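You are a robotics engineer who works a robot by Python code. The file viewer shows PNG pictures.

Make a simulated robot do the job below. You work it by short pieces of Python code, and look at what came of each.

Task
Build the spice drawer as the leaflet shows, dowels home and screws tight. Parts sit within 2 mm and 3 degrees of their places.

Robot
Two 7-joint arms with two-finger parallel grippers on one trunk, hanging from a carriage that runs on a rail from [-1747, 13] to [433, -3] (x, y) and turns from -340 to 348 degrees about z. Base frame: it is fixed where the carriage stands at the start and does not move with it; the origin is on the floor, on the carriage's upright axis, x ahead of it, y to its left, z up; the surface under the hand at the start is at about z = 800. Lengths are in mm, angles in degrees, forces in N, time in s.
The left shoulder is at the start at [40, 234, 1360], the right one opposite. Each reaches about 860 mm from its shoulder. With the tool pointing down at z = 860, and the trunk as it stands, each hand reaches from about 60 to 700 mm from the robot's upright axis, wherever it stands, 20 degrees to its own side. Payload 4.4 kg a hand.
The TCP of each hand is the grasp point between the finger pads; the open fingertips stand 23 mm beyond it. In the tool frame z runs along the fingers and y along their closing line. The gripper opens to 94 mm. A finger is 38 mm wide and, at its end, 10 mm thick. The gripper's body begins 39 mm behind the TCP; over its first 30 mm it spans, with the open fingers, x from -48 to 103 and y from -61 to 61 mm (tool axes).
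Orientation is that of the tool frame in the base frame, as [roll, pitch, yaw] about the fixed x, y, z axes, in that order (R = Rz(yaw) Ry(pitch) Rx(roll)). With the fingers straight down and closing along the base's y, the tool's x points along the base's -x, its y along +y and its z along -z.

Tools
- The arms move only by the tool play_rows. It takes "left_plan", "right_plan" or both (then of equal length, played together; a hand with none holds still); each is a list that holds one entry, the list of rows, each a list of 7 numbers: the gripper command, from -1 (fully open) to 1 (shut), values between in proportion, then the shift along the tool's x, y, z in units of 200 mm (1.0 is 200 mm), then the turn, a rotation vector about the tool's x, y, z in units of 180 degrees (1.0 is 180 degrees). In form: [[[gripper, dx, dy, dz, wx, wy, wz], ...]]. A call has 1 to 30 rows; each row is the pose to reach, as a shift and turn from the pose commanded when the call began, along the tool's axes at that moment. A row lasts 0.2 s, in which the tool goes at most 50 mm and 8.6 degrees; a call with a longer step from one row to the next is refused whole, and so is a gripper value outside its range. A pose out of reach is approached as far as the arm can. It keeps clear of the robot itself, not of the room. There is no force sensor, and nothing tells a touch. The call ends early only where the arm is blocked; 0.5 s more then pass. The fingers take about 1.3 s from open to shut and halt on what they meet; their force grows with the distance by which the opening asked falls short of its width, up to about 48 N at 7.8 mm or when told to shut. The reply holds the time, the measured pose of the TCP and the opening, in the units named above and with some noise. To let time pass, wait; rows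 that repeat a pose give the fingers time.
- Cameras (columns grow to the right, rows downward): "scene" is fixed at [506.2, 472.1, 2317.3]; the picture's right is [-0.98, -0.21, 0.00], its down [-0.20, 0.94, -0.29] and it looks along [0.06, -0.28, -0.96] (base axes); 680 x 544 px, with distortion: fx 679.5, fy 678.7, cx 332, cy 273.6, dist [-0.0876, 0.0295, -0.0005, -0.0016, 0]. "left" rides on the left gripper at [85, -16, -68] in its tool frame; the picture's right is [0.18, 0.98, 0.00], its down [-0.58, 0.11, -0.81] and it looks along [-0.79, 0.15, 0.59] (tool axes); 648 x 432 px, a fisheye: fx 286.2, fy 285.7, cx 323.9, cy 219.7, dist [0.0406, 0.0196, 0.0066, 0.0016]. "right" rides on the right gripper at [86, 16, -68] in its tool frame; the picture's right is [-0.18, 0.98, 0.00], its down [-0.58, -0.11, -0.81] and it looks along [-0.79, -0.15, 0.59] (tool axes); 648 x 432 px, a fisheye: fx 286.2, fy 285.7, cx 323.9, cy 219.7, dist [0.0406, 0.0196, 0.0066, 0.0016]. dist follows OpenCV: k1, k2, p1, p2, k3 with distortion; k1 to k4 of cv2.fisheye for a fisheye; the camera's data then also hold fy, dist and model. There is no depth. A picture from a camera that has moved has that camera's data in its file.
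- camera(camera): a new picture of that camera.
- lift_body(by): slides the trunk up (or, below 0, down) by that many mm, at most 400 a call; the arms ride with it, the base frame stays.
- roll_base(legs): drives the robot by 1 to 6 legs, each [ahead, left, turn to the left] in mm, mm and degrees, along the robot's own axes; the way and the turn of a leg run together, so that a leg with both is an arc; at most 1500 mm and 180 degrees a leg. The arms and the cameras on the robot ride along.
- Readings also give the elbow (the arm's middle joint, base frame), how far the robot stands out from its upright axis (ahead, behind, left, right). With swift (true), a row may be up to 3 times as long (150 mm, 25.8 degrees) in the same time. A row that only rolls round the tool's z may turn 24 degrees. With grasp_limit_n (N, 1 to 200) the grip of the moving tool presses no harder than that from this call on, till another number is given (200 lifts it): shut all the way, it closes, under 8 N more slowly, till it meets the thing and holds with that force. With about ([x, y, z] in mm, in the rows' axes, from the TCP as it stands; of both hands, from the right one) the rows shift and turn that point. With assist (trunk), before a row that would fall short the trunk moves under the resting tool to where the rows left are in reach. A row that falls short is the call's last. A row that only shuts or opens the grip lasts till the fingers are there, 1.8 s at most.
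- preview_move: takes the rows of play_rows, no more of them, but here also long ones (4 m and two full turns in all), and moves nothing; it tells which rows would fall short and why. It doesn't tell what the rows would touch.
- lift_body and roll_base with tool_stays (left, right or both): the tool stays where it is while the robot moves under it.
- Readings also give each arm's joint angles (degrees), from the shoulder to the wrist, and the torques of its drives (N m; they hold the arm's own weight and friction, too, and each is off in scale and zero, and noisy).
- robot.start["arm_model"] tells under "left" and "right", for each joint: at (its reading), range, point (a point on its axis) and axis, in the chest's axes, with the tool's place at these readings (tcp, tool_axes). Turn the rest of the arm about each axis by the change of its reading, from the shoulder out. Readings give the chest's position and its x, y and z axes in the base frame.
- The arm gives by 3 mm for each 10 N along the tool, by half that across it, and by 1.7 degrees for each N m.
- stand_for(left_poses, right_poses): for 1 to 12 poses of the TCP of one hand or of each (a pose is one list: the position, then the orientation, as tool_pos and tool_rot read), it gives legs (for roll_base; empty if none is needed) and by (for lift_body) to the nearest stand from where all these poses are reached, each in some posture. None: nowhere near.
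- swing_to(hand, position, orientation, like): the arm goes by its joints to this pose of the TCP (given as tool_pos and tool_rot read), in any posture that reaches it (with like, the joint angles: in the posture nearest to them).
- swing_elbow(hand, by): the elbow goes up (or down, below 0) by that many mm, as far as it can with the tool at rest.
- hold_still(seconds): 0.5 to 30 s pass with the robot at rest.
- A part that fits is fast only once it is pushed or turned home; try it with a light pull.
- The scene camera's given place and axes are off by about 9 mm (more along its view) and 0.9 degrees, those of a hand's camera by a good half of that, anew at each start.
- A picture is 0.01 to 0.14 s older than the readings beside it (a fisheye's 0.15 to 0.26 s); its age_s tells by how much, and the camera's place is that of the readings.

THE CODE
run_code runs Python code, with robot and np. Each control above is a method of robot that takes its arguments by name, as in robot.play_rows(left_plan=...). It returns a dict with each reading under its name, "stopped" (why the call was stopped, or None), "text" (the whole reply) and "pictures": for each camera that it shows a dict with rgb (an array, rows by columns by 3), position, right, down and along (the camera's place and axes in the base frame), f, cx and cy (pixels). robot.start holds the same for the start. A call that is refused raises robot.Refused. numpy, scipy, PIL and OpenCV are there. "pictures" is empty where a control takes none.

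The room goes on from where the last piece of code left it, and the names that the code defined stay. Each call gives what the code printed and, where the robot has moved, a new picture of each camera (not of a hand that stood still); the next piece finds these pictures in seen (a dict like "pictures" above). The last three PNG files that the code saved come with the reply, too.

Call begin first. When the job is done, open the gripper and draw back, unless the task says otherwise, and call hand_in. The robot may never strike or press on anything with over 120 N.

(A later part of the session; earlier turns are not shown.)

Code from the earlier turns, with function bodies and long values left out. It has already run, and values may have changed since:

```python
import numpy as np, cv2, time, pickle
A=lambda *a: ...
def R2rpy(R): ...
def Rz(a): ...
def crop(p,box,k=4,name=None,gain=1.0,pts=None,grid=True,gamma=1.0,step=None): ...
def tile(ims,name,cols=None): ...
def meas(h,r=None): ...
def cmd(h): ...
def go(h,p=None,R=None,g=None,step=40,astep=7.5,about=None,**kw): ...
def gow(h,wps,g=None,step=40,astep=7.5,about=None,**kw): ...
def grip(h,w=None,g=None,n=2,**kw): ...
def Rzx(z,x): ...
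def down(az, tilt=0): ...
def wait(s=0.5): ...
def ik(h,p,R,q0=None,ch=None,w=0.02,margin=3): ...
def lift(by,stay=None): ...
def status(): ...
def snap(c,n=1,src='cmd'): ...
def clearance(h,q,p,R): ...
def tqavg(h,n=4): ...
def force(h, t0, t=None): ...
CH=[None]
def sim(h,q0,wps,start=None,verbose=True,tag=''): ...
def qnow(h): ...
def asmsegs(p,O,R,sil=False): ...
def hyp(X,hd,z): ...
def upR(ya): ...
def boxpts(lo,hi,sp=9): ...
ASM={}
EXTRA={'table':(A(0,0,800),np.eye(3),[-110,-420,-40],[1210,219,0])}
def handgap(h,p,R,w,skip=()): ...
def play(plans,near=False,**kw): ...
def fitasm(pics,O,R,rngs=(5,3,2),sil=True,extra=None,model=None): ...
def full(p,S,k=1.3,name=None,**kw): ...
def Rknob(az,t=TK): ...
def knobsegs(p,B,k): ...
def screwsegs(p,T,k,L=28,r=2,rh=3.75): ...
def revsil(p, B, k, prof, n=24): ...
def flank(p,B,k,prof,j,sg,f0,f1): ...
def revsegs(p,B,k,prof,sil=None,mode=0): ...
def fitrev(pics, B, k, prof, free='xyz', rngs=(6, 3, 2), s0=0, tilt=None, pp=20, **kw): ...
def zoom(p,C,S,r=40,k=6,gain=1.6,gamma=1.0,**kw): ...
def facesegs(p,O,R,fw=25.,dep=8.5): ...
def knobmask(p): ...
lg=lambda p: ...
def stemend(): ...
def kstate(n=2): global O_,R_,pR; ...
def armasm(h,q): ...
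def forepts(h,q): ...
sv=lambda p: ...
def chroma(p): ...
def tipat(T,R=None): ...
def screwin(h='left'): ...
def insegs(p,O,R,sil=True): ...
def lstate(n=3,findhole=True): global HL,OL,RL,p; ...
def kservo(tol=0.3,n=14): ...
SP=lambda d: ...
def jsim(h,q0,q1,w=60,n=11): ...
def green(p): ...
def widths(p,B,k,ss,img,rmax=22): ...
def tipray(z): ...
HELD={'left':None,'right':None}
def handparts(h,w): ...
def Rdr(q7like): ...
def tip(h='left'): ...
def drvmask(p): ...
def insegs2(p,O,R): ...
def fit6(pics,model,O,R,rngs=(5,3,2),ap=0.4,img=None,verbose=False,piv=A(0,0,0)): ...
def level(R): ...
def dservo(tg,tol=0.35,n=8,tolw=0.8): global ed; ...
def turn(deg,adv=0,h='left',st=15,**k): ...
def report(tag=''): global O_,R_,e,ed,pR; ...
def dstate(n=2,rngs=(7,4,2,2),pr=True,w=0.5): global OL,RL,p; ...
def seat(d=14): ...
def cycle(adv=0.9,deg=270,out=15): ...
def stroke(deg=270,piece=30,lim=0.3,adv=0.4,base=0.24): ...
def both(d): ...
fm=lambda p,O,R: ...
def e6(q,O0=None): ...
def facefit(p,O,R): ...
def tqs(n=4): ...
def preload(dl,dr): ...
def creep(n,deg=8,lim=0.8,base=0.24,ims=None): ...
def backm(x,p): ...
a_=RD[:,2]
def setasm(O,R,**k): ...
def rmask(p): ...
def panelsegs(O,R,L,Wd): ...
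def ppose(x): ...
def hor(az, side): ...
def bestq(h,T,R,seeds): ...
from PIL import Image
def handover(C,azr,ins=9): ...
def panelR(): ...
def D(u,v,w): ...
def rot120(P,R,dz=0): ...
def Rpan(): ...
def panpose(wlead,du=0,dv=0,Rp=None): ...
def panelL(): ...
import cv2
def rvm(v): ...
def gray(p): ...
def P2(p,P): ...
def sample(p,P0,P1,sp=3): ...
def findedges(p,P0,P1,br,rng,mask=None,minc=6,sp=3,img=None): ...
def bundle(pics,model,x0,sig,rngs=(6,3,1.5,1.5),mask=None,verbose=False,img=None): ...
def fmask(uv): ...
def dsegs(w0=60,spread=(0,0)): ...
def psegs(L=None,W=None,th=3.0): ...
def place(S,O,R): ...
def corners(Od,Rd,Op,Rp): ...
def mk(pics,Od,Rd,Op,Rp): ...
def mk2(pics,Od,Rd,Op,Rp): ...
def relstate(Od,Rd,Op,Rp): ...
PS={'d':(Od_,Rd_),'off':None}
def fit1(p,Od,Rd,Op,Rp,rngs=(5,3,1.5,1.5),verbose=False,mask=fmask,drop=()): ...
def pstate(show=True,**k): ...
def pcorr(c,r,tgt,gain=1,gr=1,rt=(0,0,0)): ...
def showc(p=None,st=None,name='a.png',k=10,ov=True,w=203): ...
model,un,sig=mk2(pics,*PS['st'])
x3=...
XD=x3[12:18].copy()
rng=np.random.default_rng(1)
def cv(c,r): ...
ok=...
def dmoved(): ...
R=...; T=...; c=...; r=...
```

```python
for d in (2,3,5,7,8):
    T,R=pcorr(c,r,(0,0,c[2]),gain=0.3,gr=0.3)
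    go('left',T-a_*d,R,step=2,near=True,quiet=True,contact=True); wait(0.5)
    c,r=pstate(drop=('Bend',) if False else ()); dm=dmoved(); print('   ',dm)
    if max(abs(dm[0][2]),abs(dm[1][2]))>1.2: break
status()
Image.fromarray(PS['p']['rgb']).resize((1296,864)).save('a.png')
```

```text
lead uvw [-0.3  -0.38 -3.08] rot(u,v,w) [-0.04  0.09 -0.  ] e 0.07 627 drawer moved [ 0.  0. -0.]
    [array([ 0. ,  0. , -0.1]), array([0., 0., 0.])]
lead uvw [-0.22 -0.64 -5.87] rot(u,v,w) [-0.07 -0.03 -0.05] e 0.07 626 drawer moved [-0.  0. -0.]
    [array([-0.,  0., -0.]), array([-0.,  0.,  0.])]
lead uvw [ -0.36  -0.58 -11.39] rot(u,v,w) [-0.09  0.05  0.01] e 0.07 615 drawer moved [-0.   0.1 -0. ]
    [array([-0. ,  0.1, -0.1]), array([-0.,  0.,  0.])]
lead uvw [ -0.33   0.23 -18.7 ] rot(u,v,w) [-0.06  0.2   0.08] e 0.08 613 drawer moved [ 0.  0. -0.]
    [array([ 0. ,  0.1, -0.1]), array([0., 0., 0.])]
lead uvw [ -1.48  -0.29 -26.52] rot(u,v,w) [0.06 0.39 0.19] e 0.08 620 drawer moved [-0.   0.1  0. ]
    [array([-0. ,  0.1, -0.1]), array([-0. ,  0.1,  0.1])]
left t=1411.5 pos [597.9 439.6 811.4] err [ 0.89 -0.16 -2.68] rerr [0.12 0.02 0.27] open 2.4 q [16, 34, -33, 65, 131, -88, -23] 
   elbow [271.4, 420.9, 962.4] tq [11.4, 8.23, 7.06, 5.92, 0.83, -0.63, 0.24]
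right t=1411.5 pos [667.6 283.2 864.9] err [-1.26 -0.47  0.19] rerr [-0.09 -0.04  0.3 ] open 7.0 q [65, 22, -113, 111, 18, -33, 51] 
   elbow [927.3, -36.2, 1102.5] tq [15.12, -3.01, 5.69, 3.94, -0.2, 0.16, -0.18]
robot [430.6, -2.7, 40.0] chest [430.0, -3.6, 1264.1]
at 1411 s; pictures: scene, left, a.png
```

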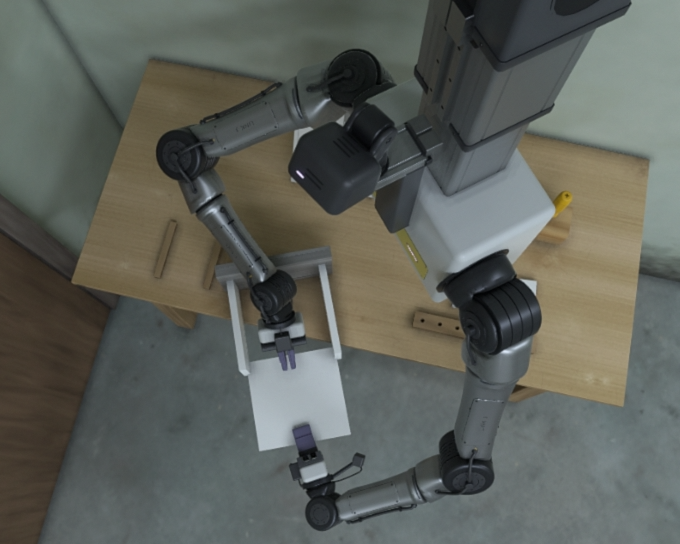

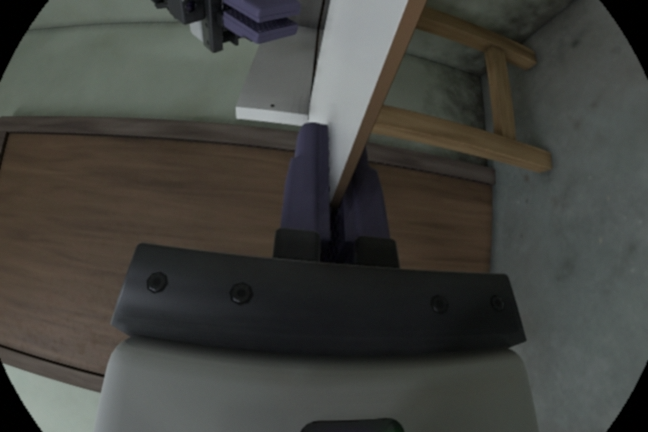

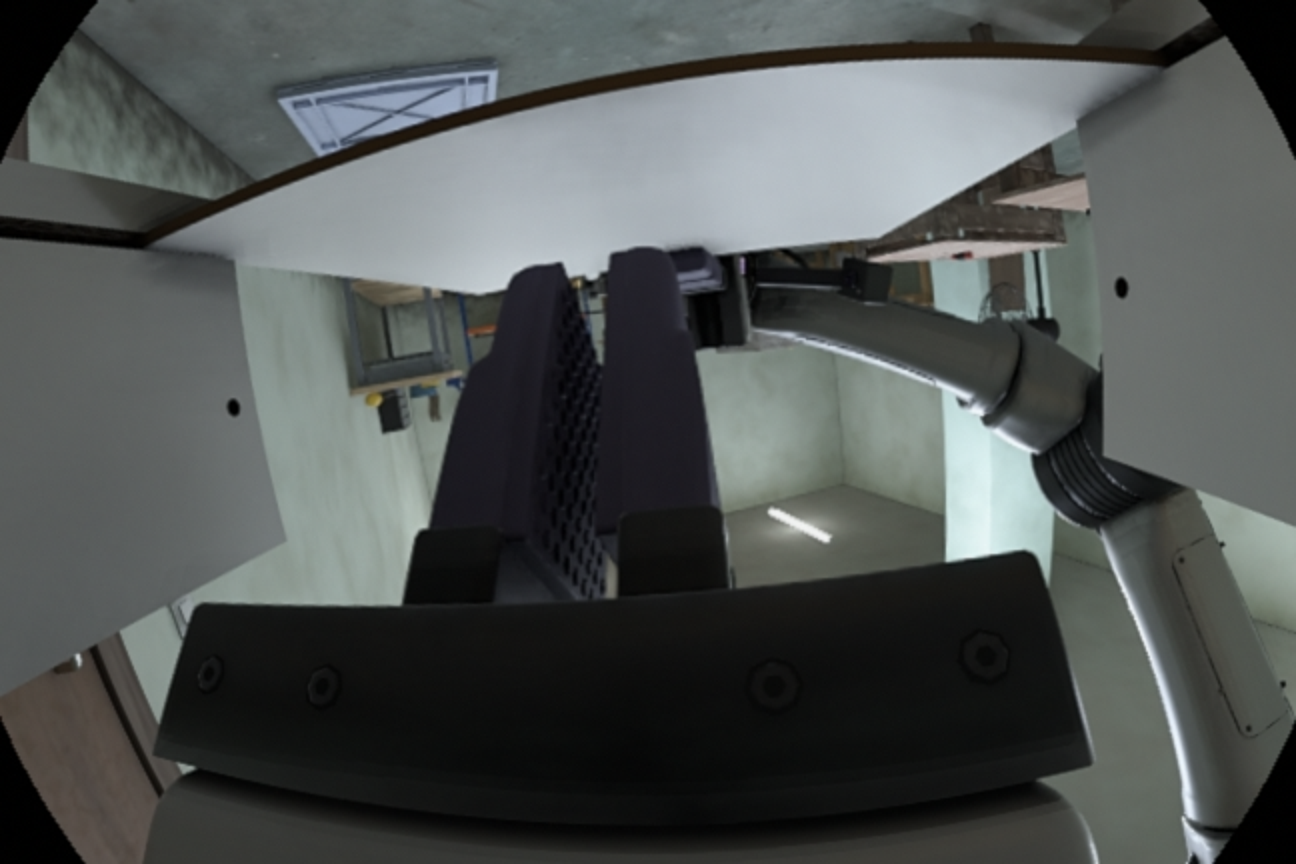

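```python
OD,RD=PS['d'][0].copy(),level(PS['d'][1]) if False else PS['d'][1]
print(OD,R2rpy(RD))
yaw=np.degrees(np.arctan2(RD[1,2],RD[0,2])); print(yaw)
OD=A(OD[0],OD[1],862.7); RD=upR(yaw); a_=RD[:,2].copy(); u_=RD[:,0].copy()
setasm(OD,RD)
Rf=down(yaw+90,0)
wr=[(D(-8,40,184),down(293,38)),(D(-10,105,150),down(285,20)),(D(-20,125,60),down(240,5)),(D(-20,105,-13.25),Rf)]
sim('right',qnow('right'),wr)
r=gow('right',wr[:1],near=True,step=20,quiet=True)
r=gow('right',wr[1:])
grip('right',w=50)
status()
```

```text
[734.39 110.6  862.47] [  89.97    0.09 -157.46]
112.54216638569122
 right [671. 284. 903.] q [75, 19, -116, 115, 33, -40, 50] elb [ 938.   -5. 1158.] clr 80 cam/table e 0 mg 29
 right [686. 253. 968.] q [89, 16, -115, 122, 58, -55, 52] elb [ 943.   19. 1244.] clr 131 cam/table e 0 mg 22
 right [730. 174. 988.] q [90, 25, -113, 130, 70, -72, 89] elb [ 965.  -31. 1254.] clr 194 cam/table e 0 mg 14
 right [758. 106. 968.] q [85, 37, -113, 135, 69, -75, 119] elb [ 982. -111. 1227.] clr 182 upper/leaflet e 0 mg 9
right t=1416.0 pos [757.9 105.1 967.9] err [-0.05 -0.93  0.2 ] rerr [-0.04  0.09 -0.04] open 7.0 q [86, 37, -114, 135, 69, -74, 119] 
right t=1417.1 pos [757.6 105.4 967.7] err [-0.35 -0.63  0.  ] rerr [ 0.    0.   -0.04] open 50.6 q [86, 37, -114, 135, 69, -74, 119] 
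left t=1417.1 pos [597.9 439.5 811.5] err [ 0.89 -0.26 -2.58] rerr [0.12 0.02 0.27] open 2.4 q [16, 34, -34, 65, 132, -88, -23] 
   elbow [271.7, 422.0, 963.2] tq [11.41, 8.46, 6.92, 6.13, 0.89, -0.67, 0.27]
right t=1417.1 pos [757.6 105.4 967.7] err [-0.35 -0.63  0.  ] rerr [ 0.    0.   -0.04] open 50.6 q [86, 37, -114, 135, 69, -74, 119] 
   elbow [978.7, -105.1, 1231.3] tq [14.37, -3.08, 5.34, 1.42, 0.26, -0.12, -0.22]
robot [430.6, -2.7, 40.0] chest [430.0, -3.6, 1264.2]
at 1417 s; pictures: scene, right
```

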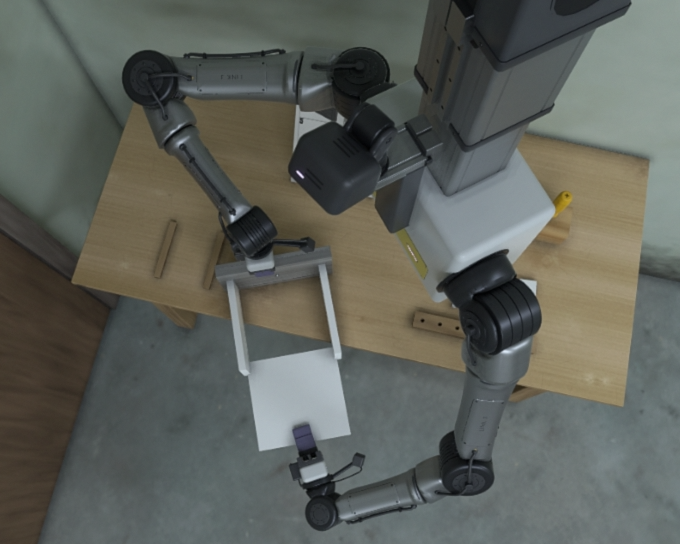

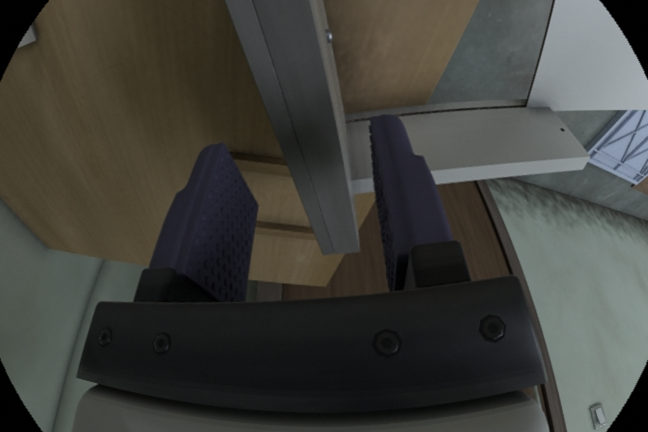

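```python
wait(0.5)
pref=snap('right',n=2)
def shift(pa,pb,box):
    x0,y0,x1,y1=box
    a=gray(pa)[y0:y1,x0:x1].astype(np.float32); b=gray(pb)[y0-12 if y0>=12 else 0:y1+12,x0-12:x1+12].astype(np.float32)
    m=cv2.matchTemplate(b,a,cv2.TM_CCOEFF_NORMED); j,i=np.unravel_index(m.argmax(),m.shape)
    def sub(v,k): return 0 if k in(0,len(v)-1) else 0.5*(v[k-1]-v[k+1])/(v[k-1]-2*v[k]+v[k+1])
    return round(i+sub(m[j],i)-12,2),round(j+sub(m[:,i],j)-min(12,y0),2),round(float(m.max()),2)
WL=200.3-26.5
t0=tqavg('left')
for i in range(7):
    pL,RL_=cmd('left')
    go('left',pL-a_*20,RL_,step=4,near=True,quiet=True,contact=True); wait(0.5); WL-=20
    p=snap('right'); s=shift(pref,p,(300,22,345,55)); s2=shift(pref,p,(305,225,372,265))
    print(round(WL,1),s,s2,np.round(meas('left')[0]-cmd('left')[0],1))
    if abs(s[0])>2.5: break
status()
```

```text
153.8 (np.float64(0.05), np.float64(-0.09), 1.0) (np.float64(0.04), np.float64(-0.05), 1.0) [ 0.   0.1 -1. ]
133.8 (np.float64(0.02), np.float64(-0.06), 1.0) (np.float64(0.0), np.float64(-0.02), 1.0) [-0.2 -1.4 -1.1]
113.8 (np.float64(0.01), np.float64(-0.08), 1.0) (np.float64(-0.0), np.float64(-0.02), 1.0) [ 0.7 -1.5  0.5]
93.8 (np.float64(-0.06), np.float64(0.0), 1.0) (np.float64(-0.04), np.float64(0.01), 1.0) [-0.1 -2.  -0.8]
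73.8 (np.float64(0.03), np.float64(-0.04), 1.0) (np.float64(-0.0), np.float64(0.01), 1.0) [ 0.5 -1.3 -1.2]
53.8 (np.float64(-0.09), np.float64(0.11), 0.99) (np.float64(-0.06), np.float64(0.07), 1.0) [ 0.3 -0.1 -1.5]
33.8 (np.float64(-0.11), np.float64(-0.01), 0.98) (np.float64(-0.03), np.float64(0.0), 1.0) [-0.4 -0.6 -0.2]
left t=1432.3 pos [650.3 309.9 813.9] err [-0.38 -0.55 -0.18] rerr [0.12 0.02 0.27] open 2.4 q [10, 28, -38, 80, 125, -72, -18] 
   elbow [272.1, 375.5, 932.4] tq [9.88, 3.99, 6.34, 7.43, 0.99, -0.64, 0.29]
right t=1432.3 pos [757.6 105.5 967.8] err [-0.35 -0.53  0.1 ] rerr [ 0.    0.   -0.04] open 50.6 q [86, 37, -114, 135, 69, -74, 119] 
   elbow [978.7, -105.1, 1231.3] tq [14.14, -2.75, 4.71, 1.34, 0.31, -0.28, -0.27]
robot [430.6, -2.7, 40.0] chest [430.0, -3.6, 1263.8]
at 1432 s; pictures: scene, left
```

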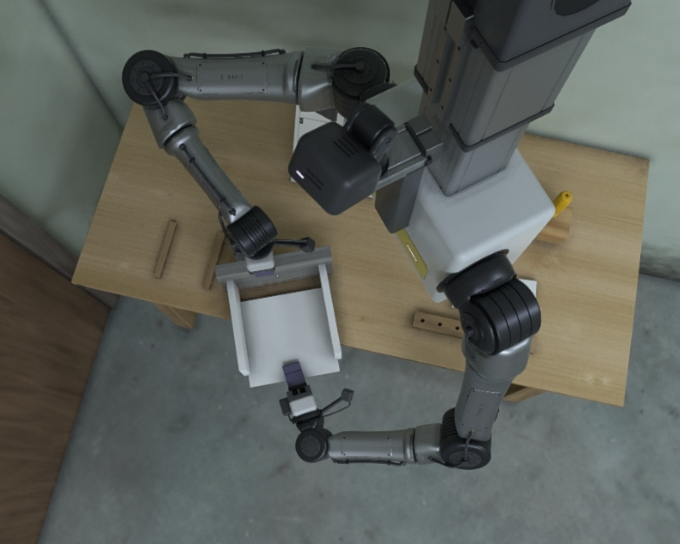

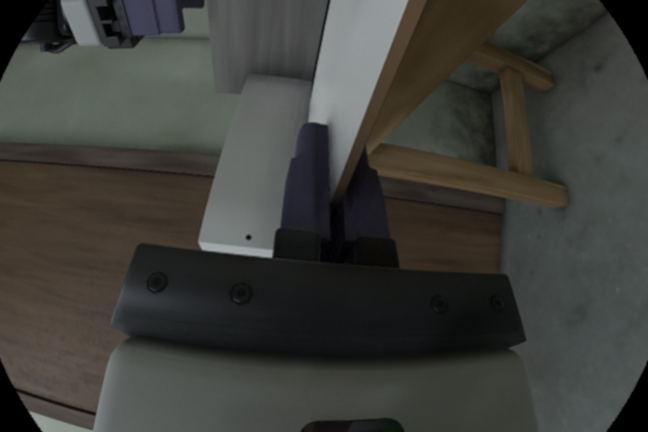

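```python
pL,RL_=cmd('left'); Hs=HELD['left']; HELD['left']=None
print(handgap('left',pL-a_*44,RL_,3)[:5])
Tg=D(-20,52,-13.25)
print(handgap('right',Tg,Rf,50)[:5])
go('right',Tg,Rf,near=True,step=15)
wait(0.5)
p=snap('right')
full(p,asmsegs(p,OD,RD),k=1.8,name='a.png')
```

```text
[(5.8, 'cam', 'sideB'), (21.5, 'finger', 'table'), (40.2, 'cam', 'table'), (41.8, 'palm', 'sideB'), (56.2, 'palm', 'sideA')]
[(11.7, 'finger', 'front'), (13.5, 'finger', 'knob'), (28.0, 'palm', 'front'), (37.0, 'cam', 'front'), (56.5, 'finger', 'sideA')]
right t=1433.5 pos [756.1 104.9 915.2] err [-1.85 -1.13  0.5 ] rerr [-0.04  0.09 -0.04] open 50.6 q [80, 36, -117, 130, 62, -71, 119]
at 1434 s; pictures: scene, right, a.png
```

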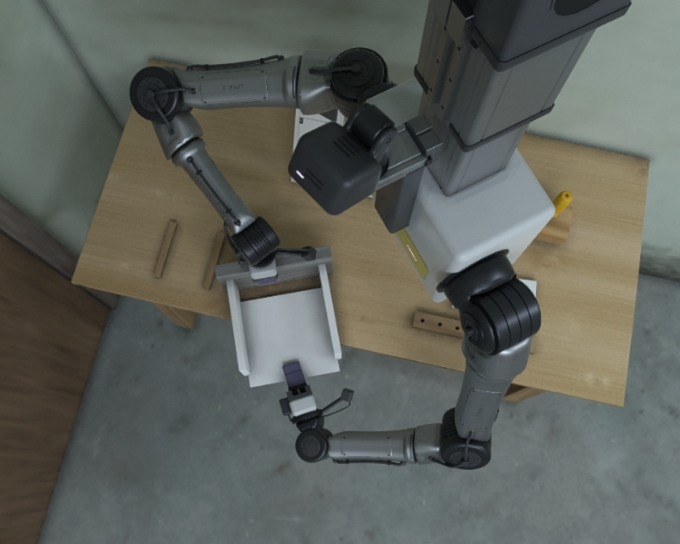

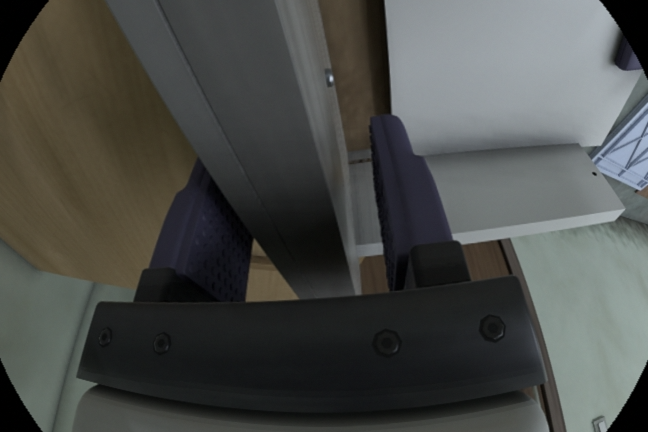

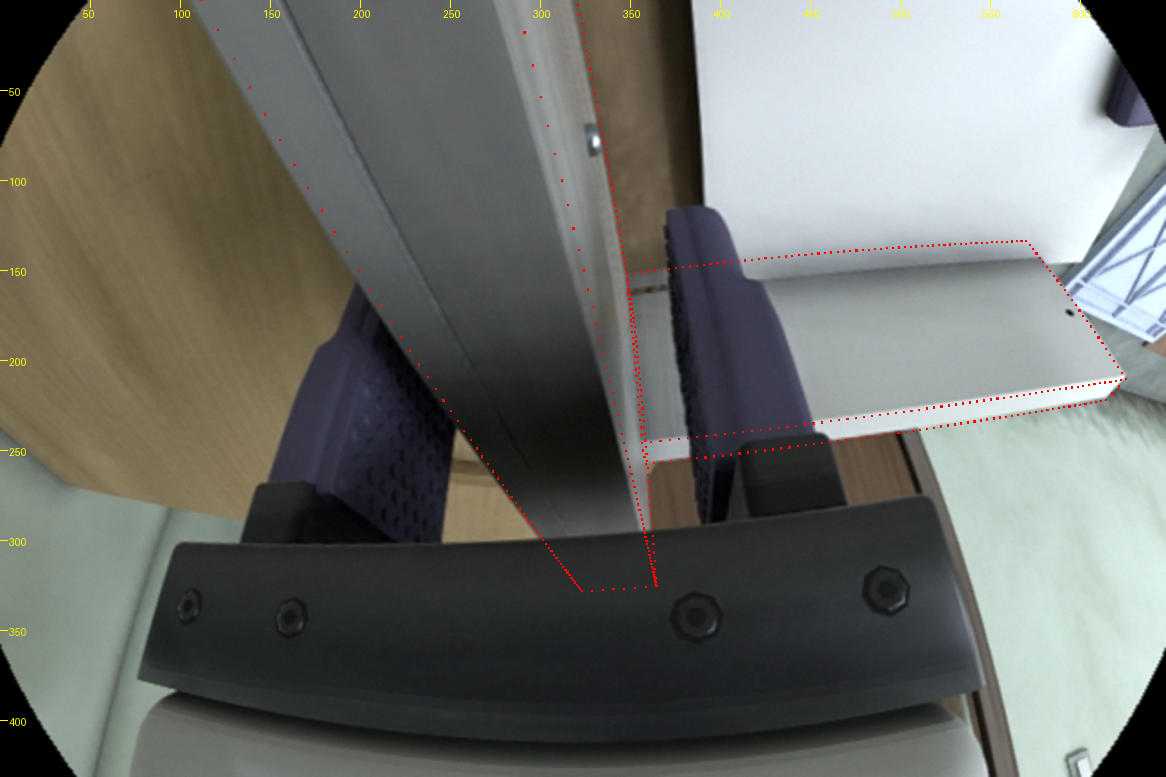

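```python
pref=snap('right',n=2)
for d in (15,12,4,2,2,2,2,2,2):
    pL,RL_=cmd('left')
    go('left',pL-a_*d,RL_,step=3,near=True,quiet=True,contact=True); wait(0.5); WL-=d
    p=snap('right'); s=shift(pref,p,(305,60,331,95)); s2=shift(pref,p,(575,150,630,225))
    print(round(WL,1),np.round(s,2),np.round(s2,2),np.round(RD.T@(meas('left')[0]-cmd('left')[0]),1))
    if abs(s[0])>2.0: break
full(p,asmsegs(p,OD,RD),k=1.8,name='a.png')
```

```text
18.8 [ 0.06 -0.15  0.97] [ 0.   -0.21  0.99] [-0.4 -1.5 -2. ]
6.8 [-0.31  0.15  0.9 ] [ 0.02 -0.2   0.99] [-1.1 -2.3 -0.9]
2.8 [-0.24 -0.11  0.89] [ 0.04 -0.27  0.98] [ 0.6 -1.5 -0.7]
0.8 [ 0.01 -0.04  0.91] [ 0.07 -0.23  0.98] [-0.9 -1.  -0.3]
-1.2 [-0.75  0.53  0.91] [0.12 0.2  0.98] [ 0.4 -0.1 -0.5]
-3.2 [-1.92  0.47  0.89] [0.19 0.39 0.96] [-0.6  0.  -1.7]
-5.2 [-1.68 -0.11  0.89] [0.16 0.1  0.99] [ 1.1 -1.  -0.5]
-7.2 [-4.64  1.19  0.9 ] [-0.18  0.32  0.96] [-0.  -1.1 -1.2]
at 1445 s; pictures: scene, left, a.png
```

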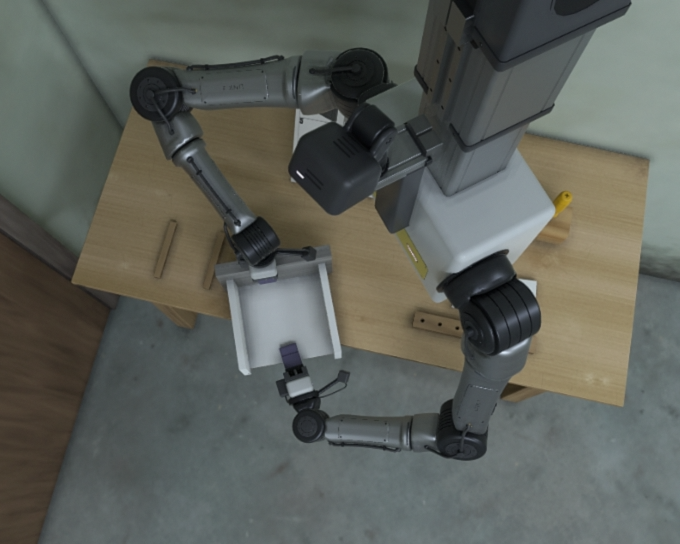

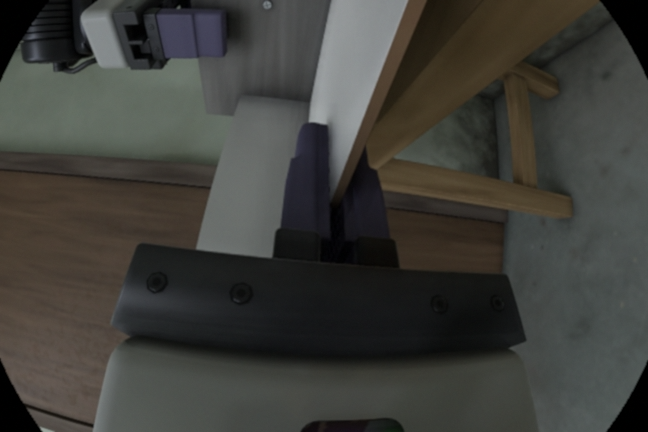

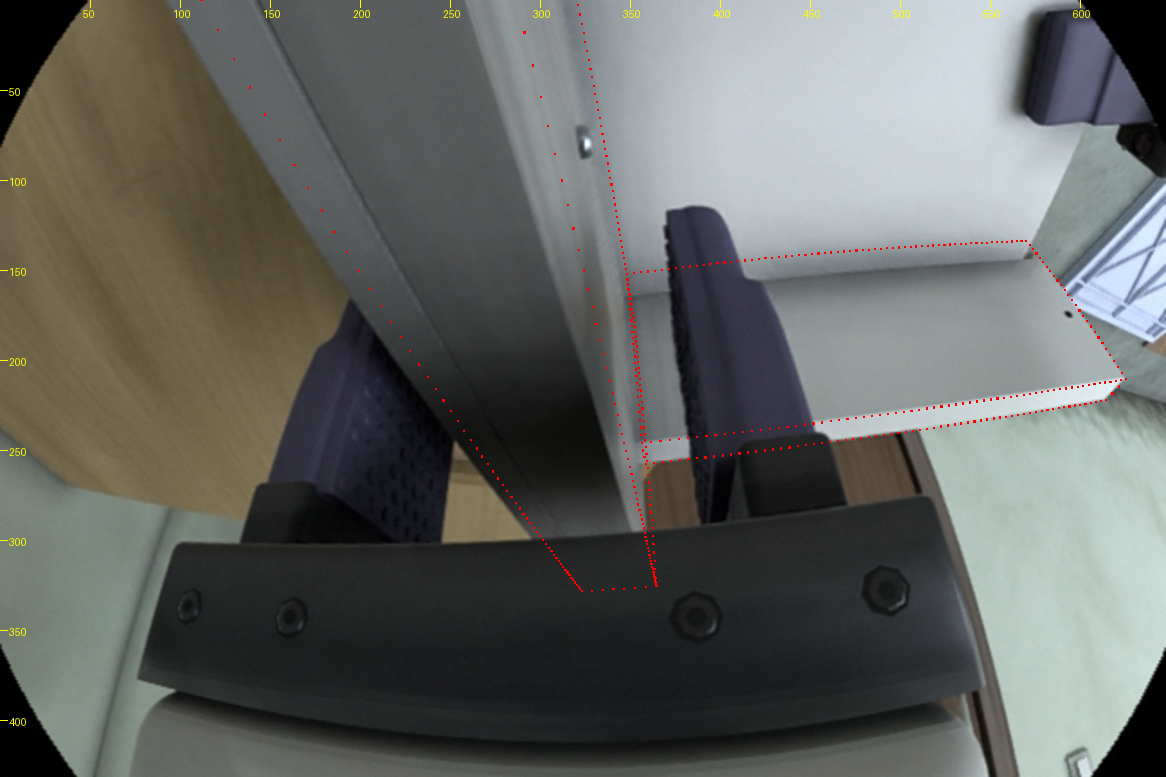

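```python
pR,_=cmd('right')
go('right',pR-a_*2.8,Rf,near=True,step=3,contact=True,quiet=True)
grip('right',w=32,near=True,contact=True)
grip('right',g=1,n=4,near=True,contact=True)
wait(0.5)
def rel_LR():
    return np.round(RD.T@(meas('left')[0]-meas('right')[0]),1)
t0=tqavg('left'); pa=snap('right',n=2)
print(rel_LR())
for i in range(4):
    pL,RL_=cmd('left')
    go('left',pL-a_*2.5,RL_,step=2.5,near=True,quiet=True,contact=True); wait(0.5)
    p=snap('right')
    print(rel_LR(),np.round(RD.T@(meas('left')[0]-cmd('left')[0]),1),np.round(RD.T@np.ravel(force('left',t0))[:3],1),np.round(shift(pa,p,(560,14,600,80)),2),np.round(shift(pa,p,(575,150,630,225)),2))
crop(p,(540,100,648,240),k=7,gain=1.5,name='a.png')
```

```text
right t=1446.5 pos [758.  103.7 915.2] err [-1.02  0.26  0.5 ] rerr [ 0.    0.   -0.04] open 31.5 q [80, 36, -117, 130, 61, -71, 119] 
right t=1447.9 pos [757.9 103.3 915.1] err [-1.12 -0.14  0.4 ] rerr [0.   0.   0.16] open 26.9 q [81, 36, -118, 131, 61, -71, 119] 
[  19.5 -102.3  189.9]
[  19.8 -100.8  190.3] [ 0.2 -0.4  0.8] [ 0.8  0.9 -2.3] [-0.01  0.01  1.  ] [0.53 0.1  0.97]
[  19.8 -102.4  190.3] [ 0.2 -0.9  2.6] [-1.3  0.6 -6.5] [-0.02 -0.    1.  ] [0.82 0.46 0.95]
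[  18.6 -101.2  191.1] [-0.  -1.4  3.7] [ -0.3   1.1 -10. ] [-0.02  0.04  1.  ] [1.08 0.36 0.95]
[  18.5 -101.2  191.1] [-0.2 -1.4  5.8] [ -3.1  -0.2 -12.8] [-0.01  0.06  1.  ] [1.2  0.41 0.95]
at 1455 s; pictures: scene, right, a.png
```

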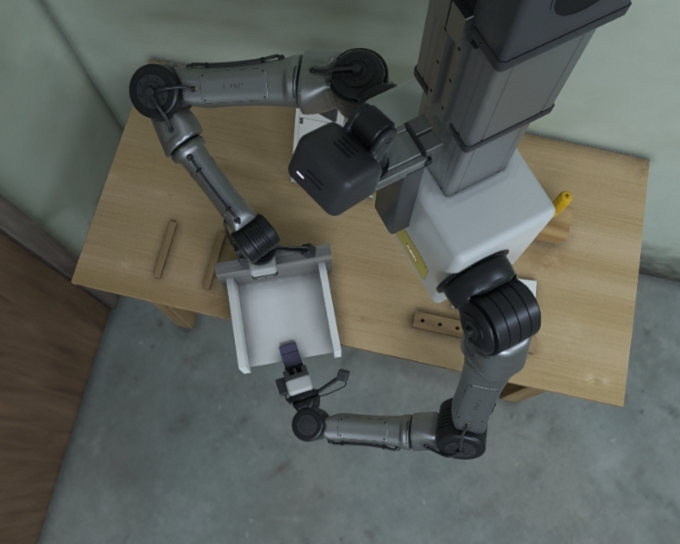

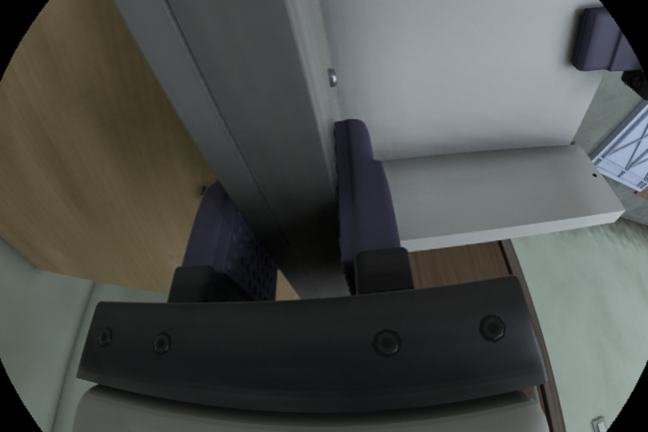

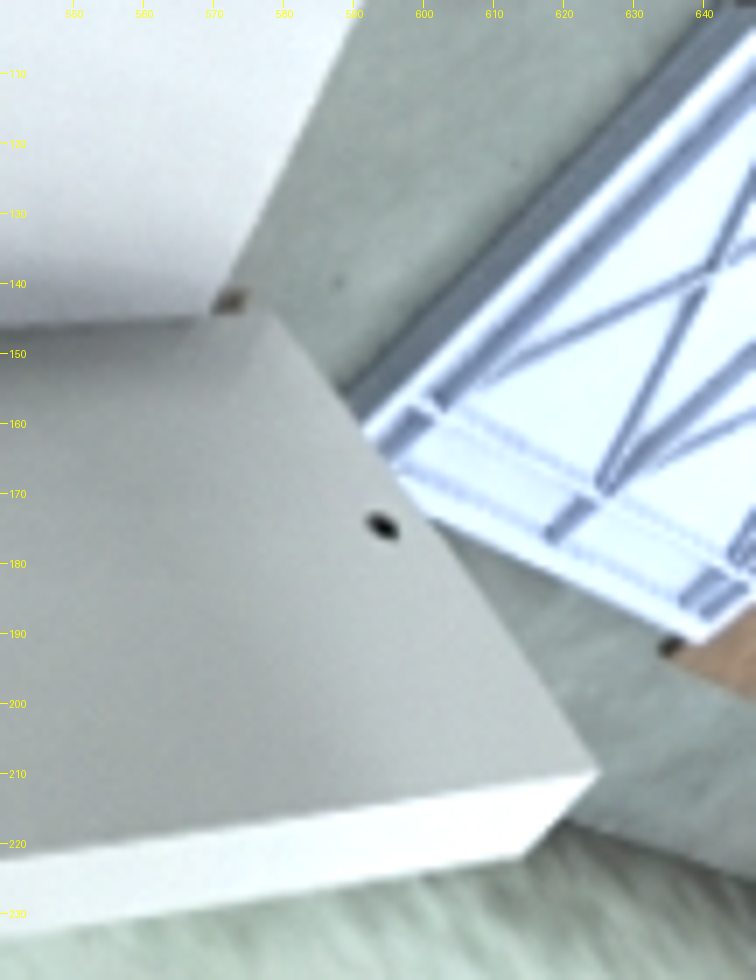

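```python
pL,RL_=cmd('left')
go('left',pL+a_*8.5,RL_,step=3,near=True,quiet=True,contact=True); wait(0.5)
print(np.round(RD.T@(meas('left')[0]-cmd('left')[0]),1),np.round(RD.T@np.ravel(force('left',t0))[:3],1))
grip('left',w=22,near=True,contact=True)
pL,RL_=cmd('left')
go('left',pL+a_*40,RL_,step=8,near=True,contact=True,quiet=True)
go('left',pL+a_*110,RL_,step=20,near=True)
grip('right',w=55,near=True,contact=True)
pR,_=cmd('right')
go('right',pR+A(0,0,60),Rf,near=True,step=15)
p=snap('left')
Image.fromarray(p['rgb']).resize((1296,864)).save('a.png')
```

```text
[-0.2 -1.8  0.7] [-0.7  0.7 -1.8]
left t=1457.0 pos [668.8 270.4 813.5] err [ 1.83 -0.8  -0.58] rerr [-0.28 -0.09 -0.03] open 22.6 q [9, 24, -40, 83, 122, -68, -16] 
left t=1459.7 pos [624.9 371.9 812.7] err [ 0.1  -0.9  -1.38] rerr [-0.28 -0.09 -0.03] open 22.6 q [12, 31, -35, 75, 129, -80, -20] 
right t=1460.8 pos [758.3 103.8 914.6] err [-0.72  0.36 -0.1 ] rerr [ 0.13 -0.05 -0.14] open 54.8 q [81, 36, -118, 130, 61, -71, 119] 
right t=1462.0 pos [758.4 102.1 976. ] err [-0.62 -1.34  1.3 ] rerr [ 0.13 -0.05 -0.14] open 54.8 q [87, 38, -113, 136, 70, -75, 119]
at 1462 s; pictures: scene, right, left, a.png
```

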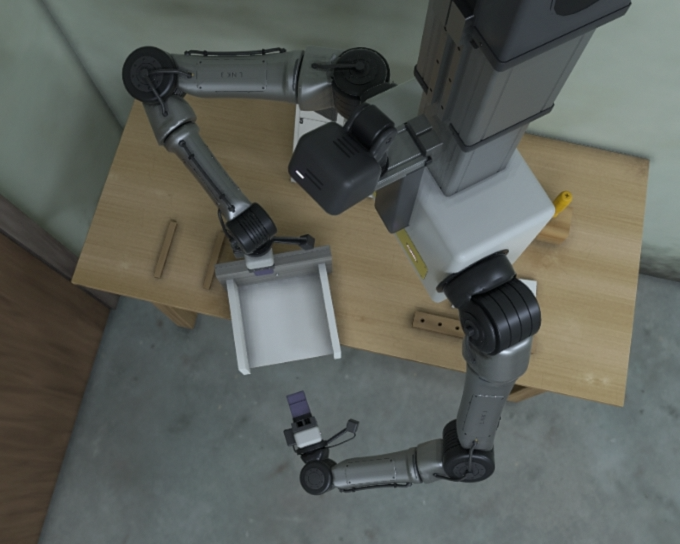

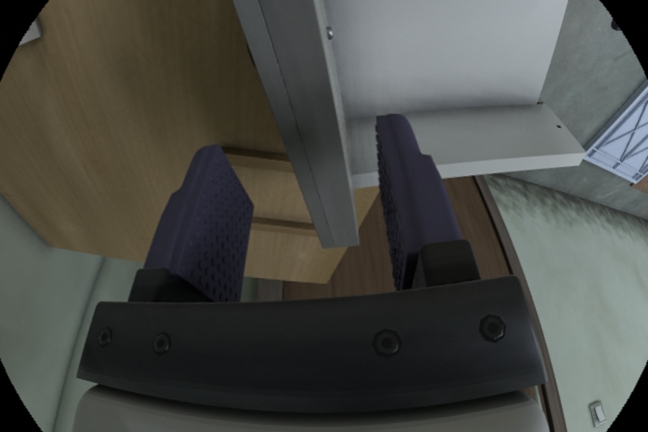

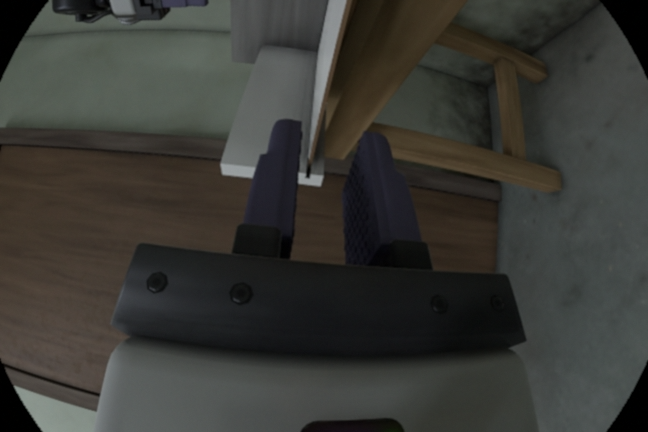

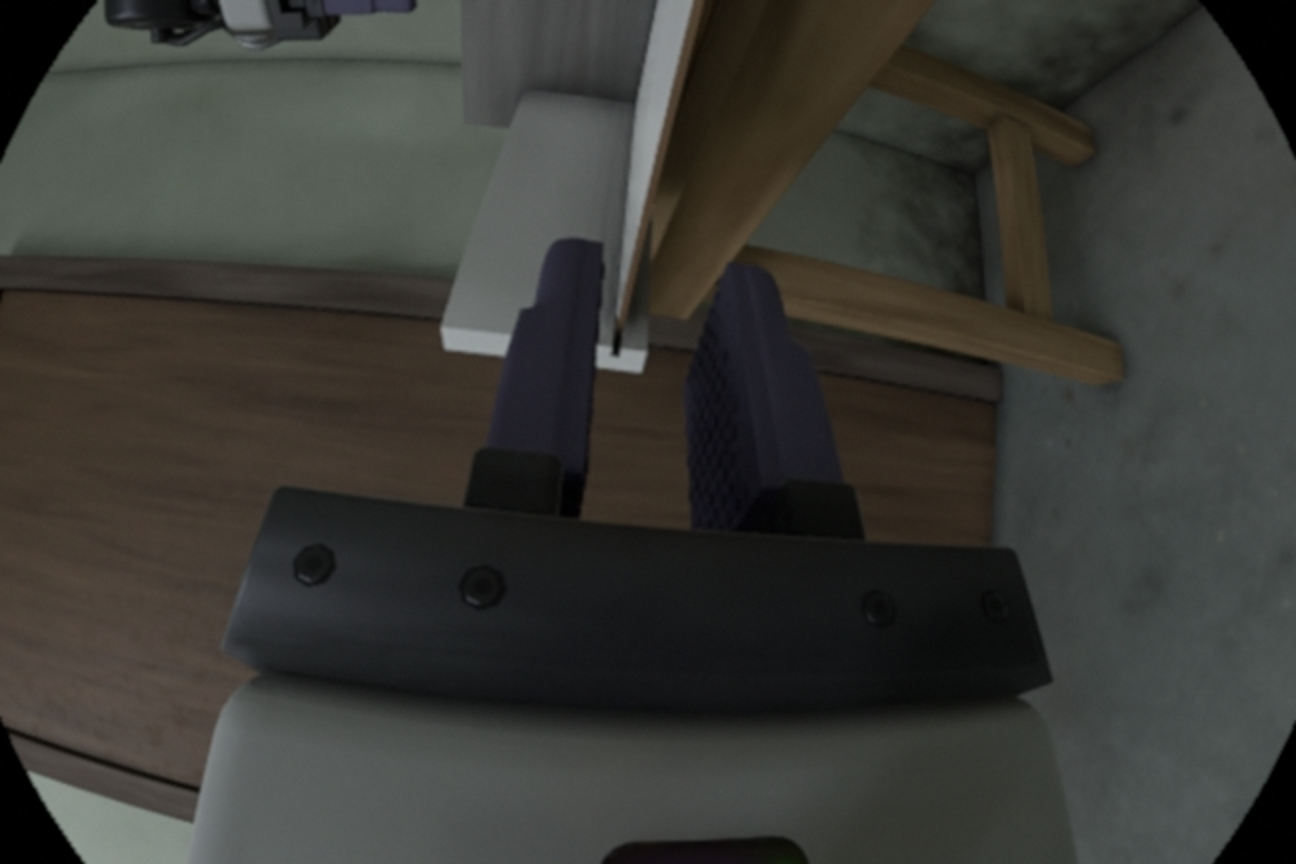

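```python
def cfg(hole,naz,side):
    R=upR(naz-90*side); O=A(hole[0],hole[1],862.7)-R@A(side*109.9,0,192.8); return O,R
OBc,RBc=cfg((733,188),113,1); print(OBc,np.round(RBc,2))
def outline(O,R): return np.round([ (O+R@A(u,0,w))[:2] for u,w in [(126,0),(126,-26.5),(0,-44),(-126,-26.5),(-126,0),(-110,200.3),(110,200.3)]])
print(outline(OBc,RBc).tolist())
print({k:(np.round(v[0]),v[2],v[3]) if len(v)==4 else v for k,v in EXTRA.items()})
for z in (1300,1360,1410):
    hyp(430,40,z); print('z',z)
    for nm,h,T,R,s in [('front0','right',D(0,52,-16),down(22.5),A(81,36,-118,130,61,-71,-61)),('front1','right',OBc+RBc@A(0,62,-13),down(293),A(81,36,-118,130,61,-71,29)),
        ('back','right',OBc+RBc@A(30,8,193),down(113,-10),A(81,36,-118,130,61,-71,-150)),('back2','right',OBc+RBc@A(30,8,193),down(293,0),A(81,36,-118,130,61,-71,30)),
        ('drv','left',OBc+RBc@A(110+150,-12.6,192.8),hor(293,-1),A(12,31,-35,75,129,-80,-20)),('drv2','left',OBc+RBc@A(110+200,-12.6,192.8),hor(293,-1),A(12,31,-35,75,129,-80,-20))]:
        q,e=ik(h,T,R,s); print('  ',nm,np.round(T),np.round(q).astype(int).tolist(),round(e,1),clearance(h,q,T,R))
CH[0]=None
```

```text
[598.47  11.5  862.7 ] [[-0.39  0.    0.92]
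 [ 0.92  0.    0.39]
 [ 0.    1.    0.  ]]
[[549.0, 127.0], [525.0, 117.0], [558.0, -6.0], [623.0, -115.0], [648.0, -104.0], [826.0, -11.0], [740.0, 191.0]]
{'table': (array([  0.,   0., 800.]), [-110, -420, -40], [1210, 219, 0]), 'yellow': (array([ 160., -158.,  871.]), [-18, -18, 0], [18, 18, 126]), 'block': (array([  0.,   0., 800.]), [110, -200, 0], [290, -125, 72]), 'leaflet': (array([ 763., -146.,  800.]), [0, 0, -3], [425, 302, 3]), 'green': (array([ 246., -159.,  871.]), [-20, -20, 0], [20, 20, 126]), 'rack': (array([  0.,   0., 800.]), [134, 112, 0], [413, 152, 18]), 'screws': (array([  0.,   0., 800.]), [188, 126, 0], [240, 138, 38]), 'back': (array([244.,  31., 814.]), [-95, -43, -15], [95, 43, 0]), 'batten': (array([  0.,   0., 800.]), [880, 10, 0], [912, 172, 13])}
z 1300
   front0 [741.  96. 915.] [76, 34, -120, 129, 55, -70, -58] 0.0 (np.float64(139.70000000000005), 'body', 'table')
   front1 [587.   6. 925.] [54, 21, -119, 141, 41, -95, 55] 21.8 (np.float64(123.62787649801379), 'cam', 'leaflet')
   back [764. 115. 871.] [71, 37, -120, 121, 48, -56, -154] 0.0 (np.float64(94.78846518073249), 'body', 'table')
   back2 [764. 115. 871.] [73, 32, -121, 119, 55, -65, 26] 0.0 (np.float64(95.70000000000005), 'body', 'table')
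   drv [674. 326. 850.] [18, 25, -40, 71, 124, -81, -18] 0.0 (np.float64(129.09429967269097), 'body', 'table')
   drv2 [655. 372. 850.] [19, 27, -39, 67, 127, -86, -20] 0.0 (np.float64(173.47431695629857), 'cam', 'table')
z 1360
   front0 [741.  96. 915.] [69, 32, -122, 121, 50, -66, -59] 0.0 (np.float64(139.70000000000005), 'body', 'table')
   front1 [587.   6. 925.] [53, 23, -127, 137, 30, -87, 55] 0.0 (np.float64(123.62787649801379), 'cam', 'leaflet')
   back [764. 115. 871.] [65, 34, -121, 112, 43, -51, -155] 0.0 (np.float64(94.78846518073249), 'body', 'table')
   back2 [764. 115. 871.] [67, 29, -123, 110, 51, -60, 25] 0.0 (np.float64(95.70000000000005), 'body', 'table')
   drv [674. 326. 850.] [20, 19, -42, 54, 123, -86, -29] 0.0 (np.float64(129.09429967269097), 'body', 'table')
   drv2 [655. 372. 850.] [23, 21, -41, 49, 125, -92, -31] 0.0 (np.float64(173.47431695629857), 'cam', 'table')
z 1410
   front0 [741.  96. 915.] [65, 30, -123, 113, 46, -62, -60] 0.0 (np.float64(139.70000000000005), 'body', 'table')
   front1 [587.   6. 925.] [49, 24, -128, 128, 26, -81, 52] 0.0 (np.float64(123.62787649801379), 'cam', 'leaflet')
   back [764. 115. 871.] [60, 32, -122, 104, 41, -47, -156] 0.0 (np.float64(94.78846518073249), 'body', 'table')
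   back2 [764. 115. 871.] [62, 27, -124, 102, 49, -55, 24] 0.0 (np.float64(95.70000000000005), 'body', 'table')
   drv [674. 326. 850.] [26, 11, -43, 31, 122, -93, -41] 0.0 (np.float64(129.09429967269097), 'body', 'table')
   drv2 [655. 372. 850.] [33, 9, -43, 12, 121, -102, -50] 0.5 (np.float64(173.47431695629857), 'cam', 'table')
at 1462 s; pictures: none, as the robot has not moved
```

```python
HELD['left']=None
pL,RL_=cmd('left'); go('left',pL+a_*50+A(0,0,20),RL_,near=True,quiet=True)
lift(96)
OD=OD-a_*3
ASM_b=lambda O,R,back=False: setasm(O,R,back=back,bottom=True)
ASM_b(OD,RD); print({k:(v[2],v[3]) for k,v in ASM.items()})
wl=[(A(520,430,960),Rzx(Rz(301)@A(1,0,-1),Rz(200)@A(1,0,0))),(A(420,400,970),down(170,10))]
sim('left',qnow('left'),wl)
Tg=D(0,125,-13.25)
wr=[(Tg,down(150)),(Tg,down(85)),(Tg,down(22.5))]
sim('right',qnow('right'),wr)
```

```text
chest [430.1, -4.3, 1357.6] None
{'front': ([-125.875, -62.95, -26.5], [125.875, 62.95, 0]), 'sideA': ([-109.9, -62.95, 0], [-95.1, 22.25, 200.3]), 'sideB': ([95.1, -62.95, 0], [109.9, 22.25, 200.3]), 'bottom': ([-95, -52, 0], [95, -48, 192]), 'knob': ([-15.5, -15.5, -44], [15.5, 15.5, -17])}
 left [520. 430. 960.] q [9, 60, -37, 109, 98, -63, 3] elb [ 150.  478. 1161.] clr 247 cam/table e 0 mg 35
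 left [420. 400. 970.] q [-2, 75, -43, 137, 44, -64, 10] elb [  95.  486. 1240.] clr 238 body/table e 0 mg 7
 right [741.  96. 988.] q [70, 37, -111, 131, 56, -77, 171] elb [ 967. -122. 1241.] clr 213 body/table e 0 mg 1
 right [741.  96. 988.] q [-3, 14, -30, 132, 13, -114, 171] elb [ 670. -211.  990.] clr -48 elbow/leaflet e 26 mg 1
 right [741.  96. 988.] q [-13, -22, -6, 133, -27, -114, 171] elb [ 482.  -75. 1014.] clr -35 elbow/leaflet e 46 mg 1
at 1465 s; pictures: scene, right, left
```

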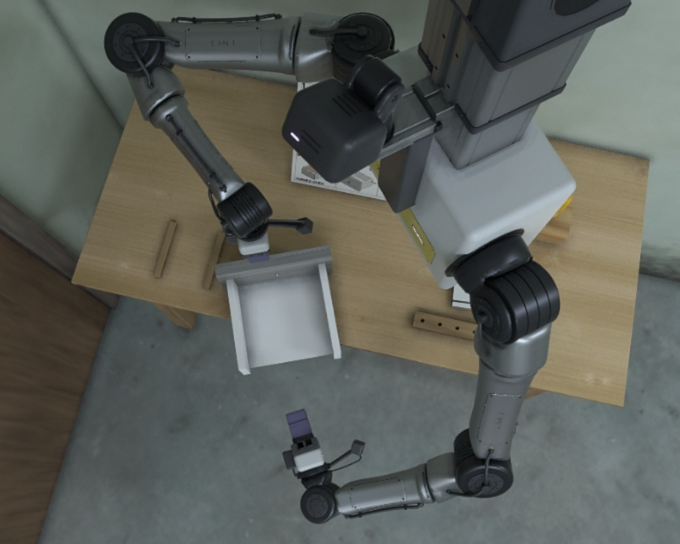

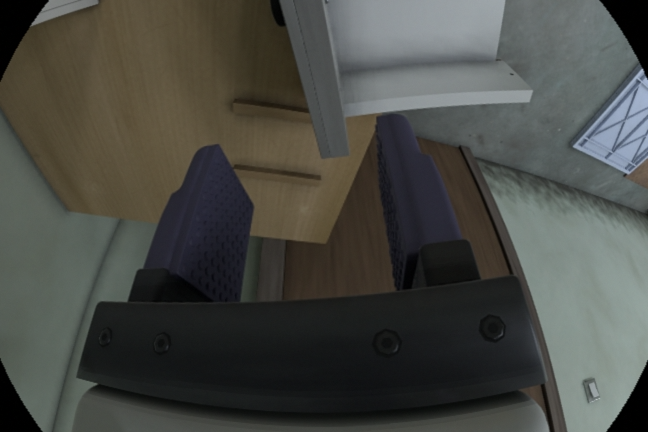

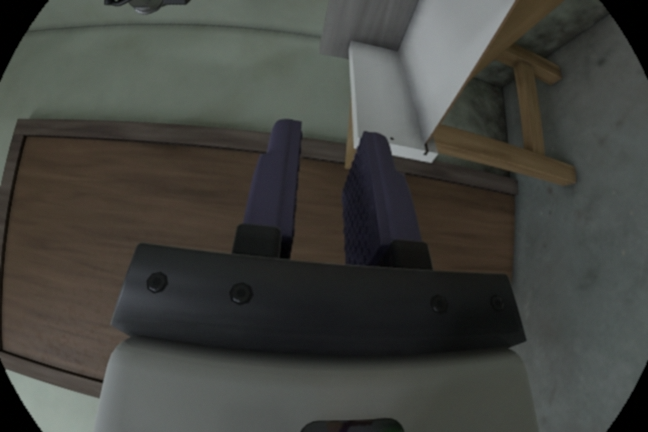

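```python
wl=[(A(520,430,960),Rzx(Rz(301)@A(1,0,-1),Rz(200)@A(1,0,0))),(A(450,460,960),down(175,12))]
r=gow('left',wl)
Tg=D(0,135,-13.25)
wr=[(Tg,down(250)),(Tg,down(293))]
sim('right',qnow('right'),wr+[(Tg,down(340)),(Tg,down(22.5))])
r=gow('right',wr); wait(0.5); pa=snap('right',n=2)
r=gow('right',[(Tg,down(340)),(D(0,110,-13.25),down(22.5))]); wait(0.5); pb=snap('right',n=2)
tile([full(p,asmsegs(p,OD,RD),k=1.1) for p in (pa,pb)],'a.png')
```

```text
left t=1468.5 pos [450.6 460.5 959.9] err [ 0.6  0.5 -0.1] rerr [0.11 0.19 0.02] open 22.6 q [6, 73, -44, 127, 51, -62, 6] 
 right [741.  96. 998.] q [85, 31, -126, 132, 59, -65, 79] elb [ 975.  -76. 1310.] clr 220 upper/wall e 0 mg 9
 right [741.  96. 998.] q [92, 26, -134, 132, 59, -58, 41] elb [ 969.  -44. 1347.] clr 223 body/table e 0 mg 12
 right [741.  96. 998.] q [99, 18, -144, 132, 58, -47, 2] elb [ 950.    1. 1392.] clr 223 body/table e 0 mg 3
 right [741.  96. 998.] q [102, 15, -146, 132, 57, -44, -37] elb [ 941.   16. 1405.] clr 223 body/table e 0 mg 1
right t=1471.6 pos [740.5  93.5 997.2] err [-0.12 -2.09 -0.5 ] rerr [-0.04  0.09  0.3 ] open 54.8 q [85, 30, -128, 131, 58, -64, 36] 
right t=1475.1 pos [742.   95.2 973.7] err [ 1.38 -0.39  1.  ] rerr [ 0.11  0.26 -0.2 ] open 54.8 q [81, 31, -127, 128, 55, -64, -54]
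at 1476 s; pictures: scene, right, left, a.png
```

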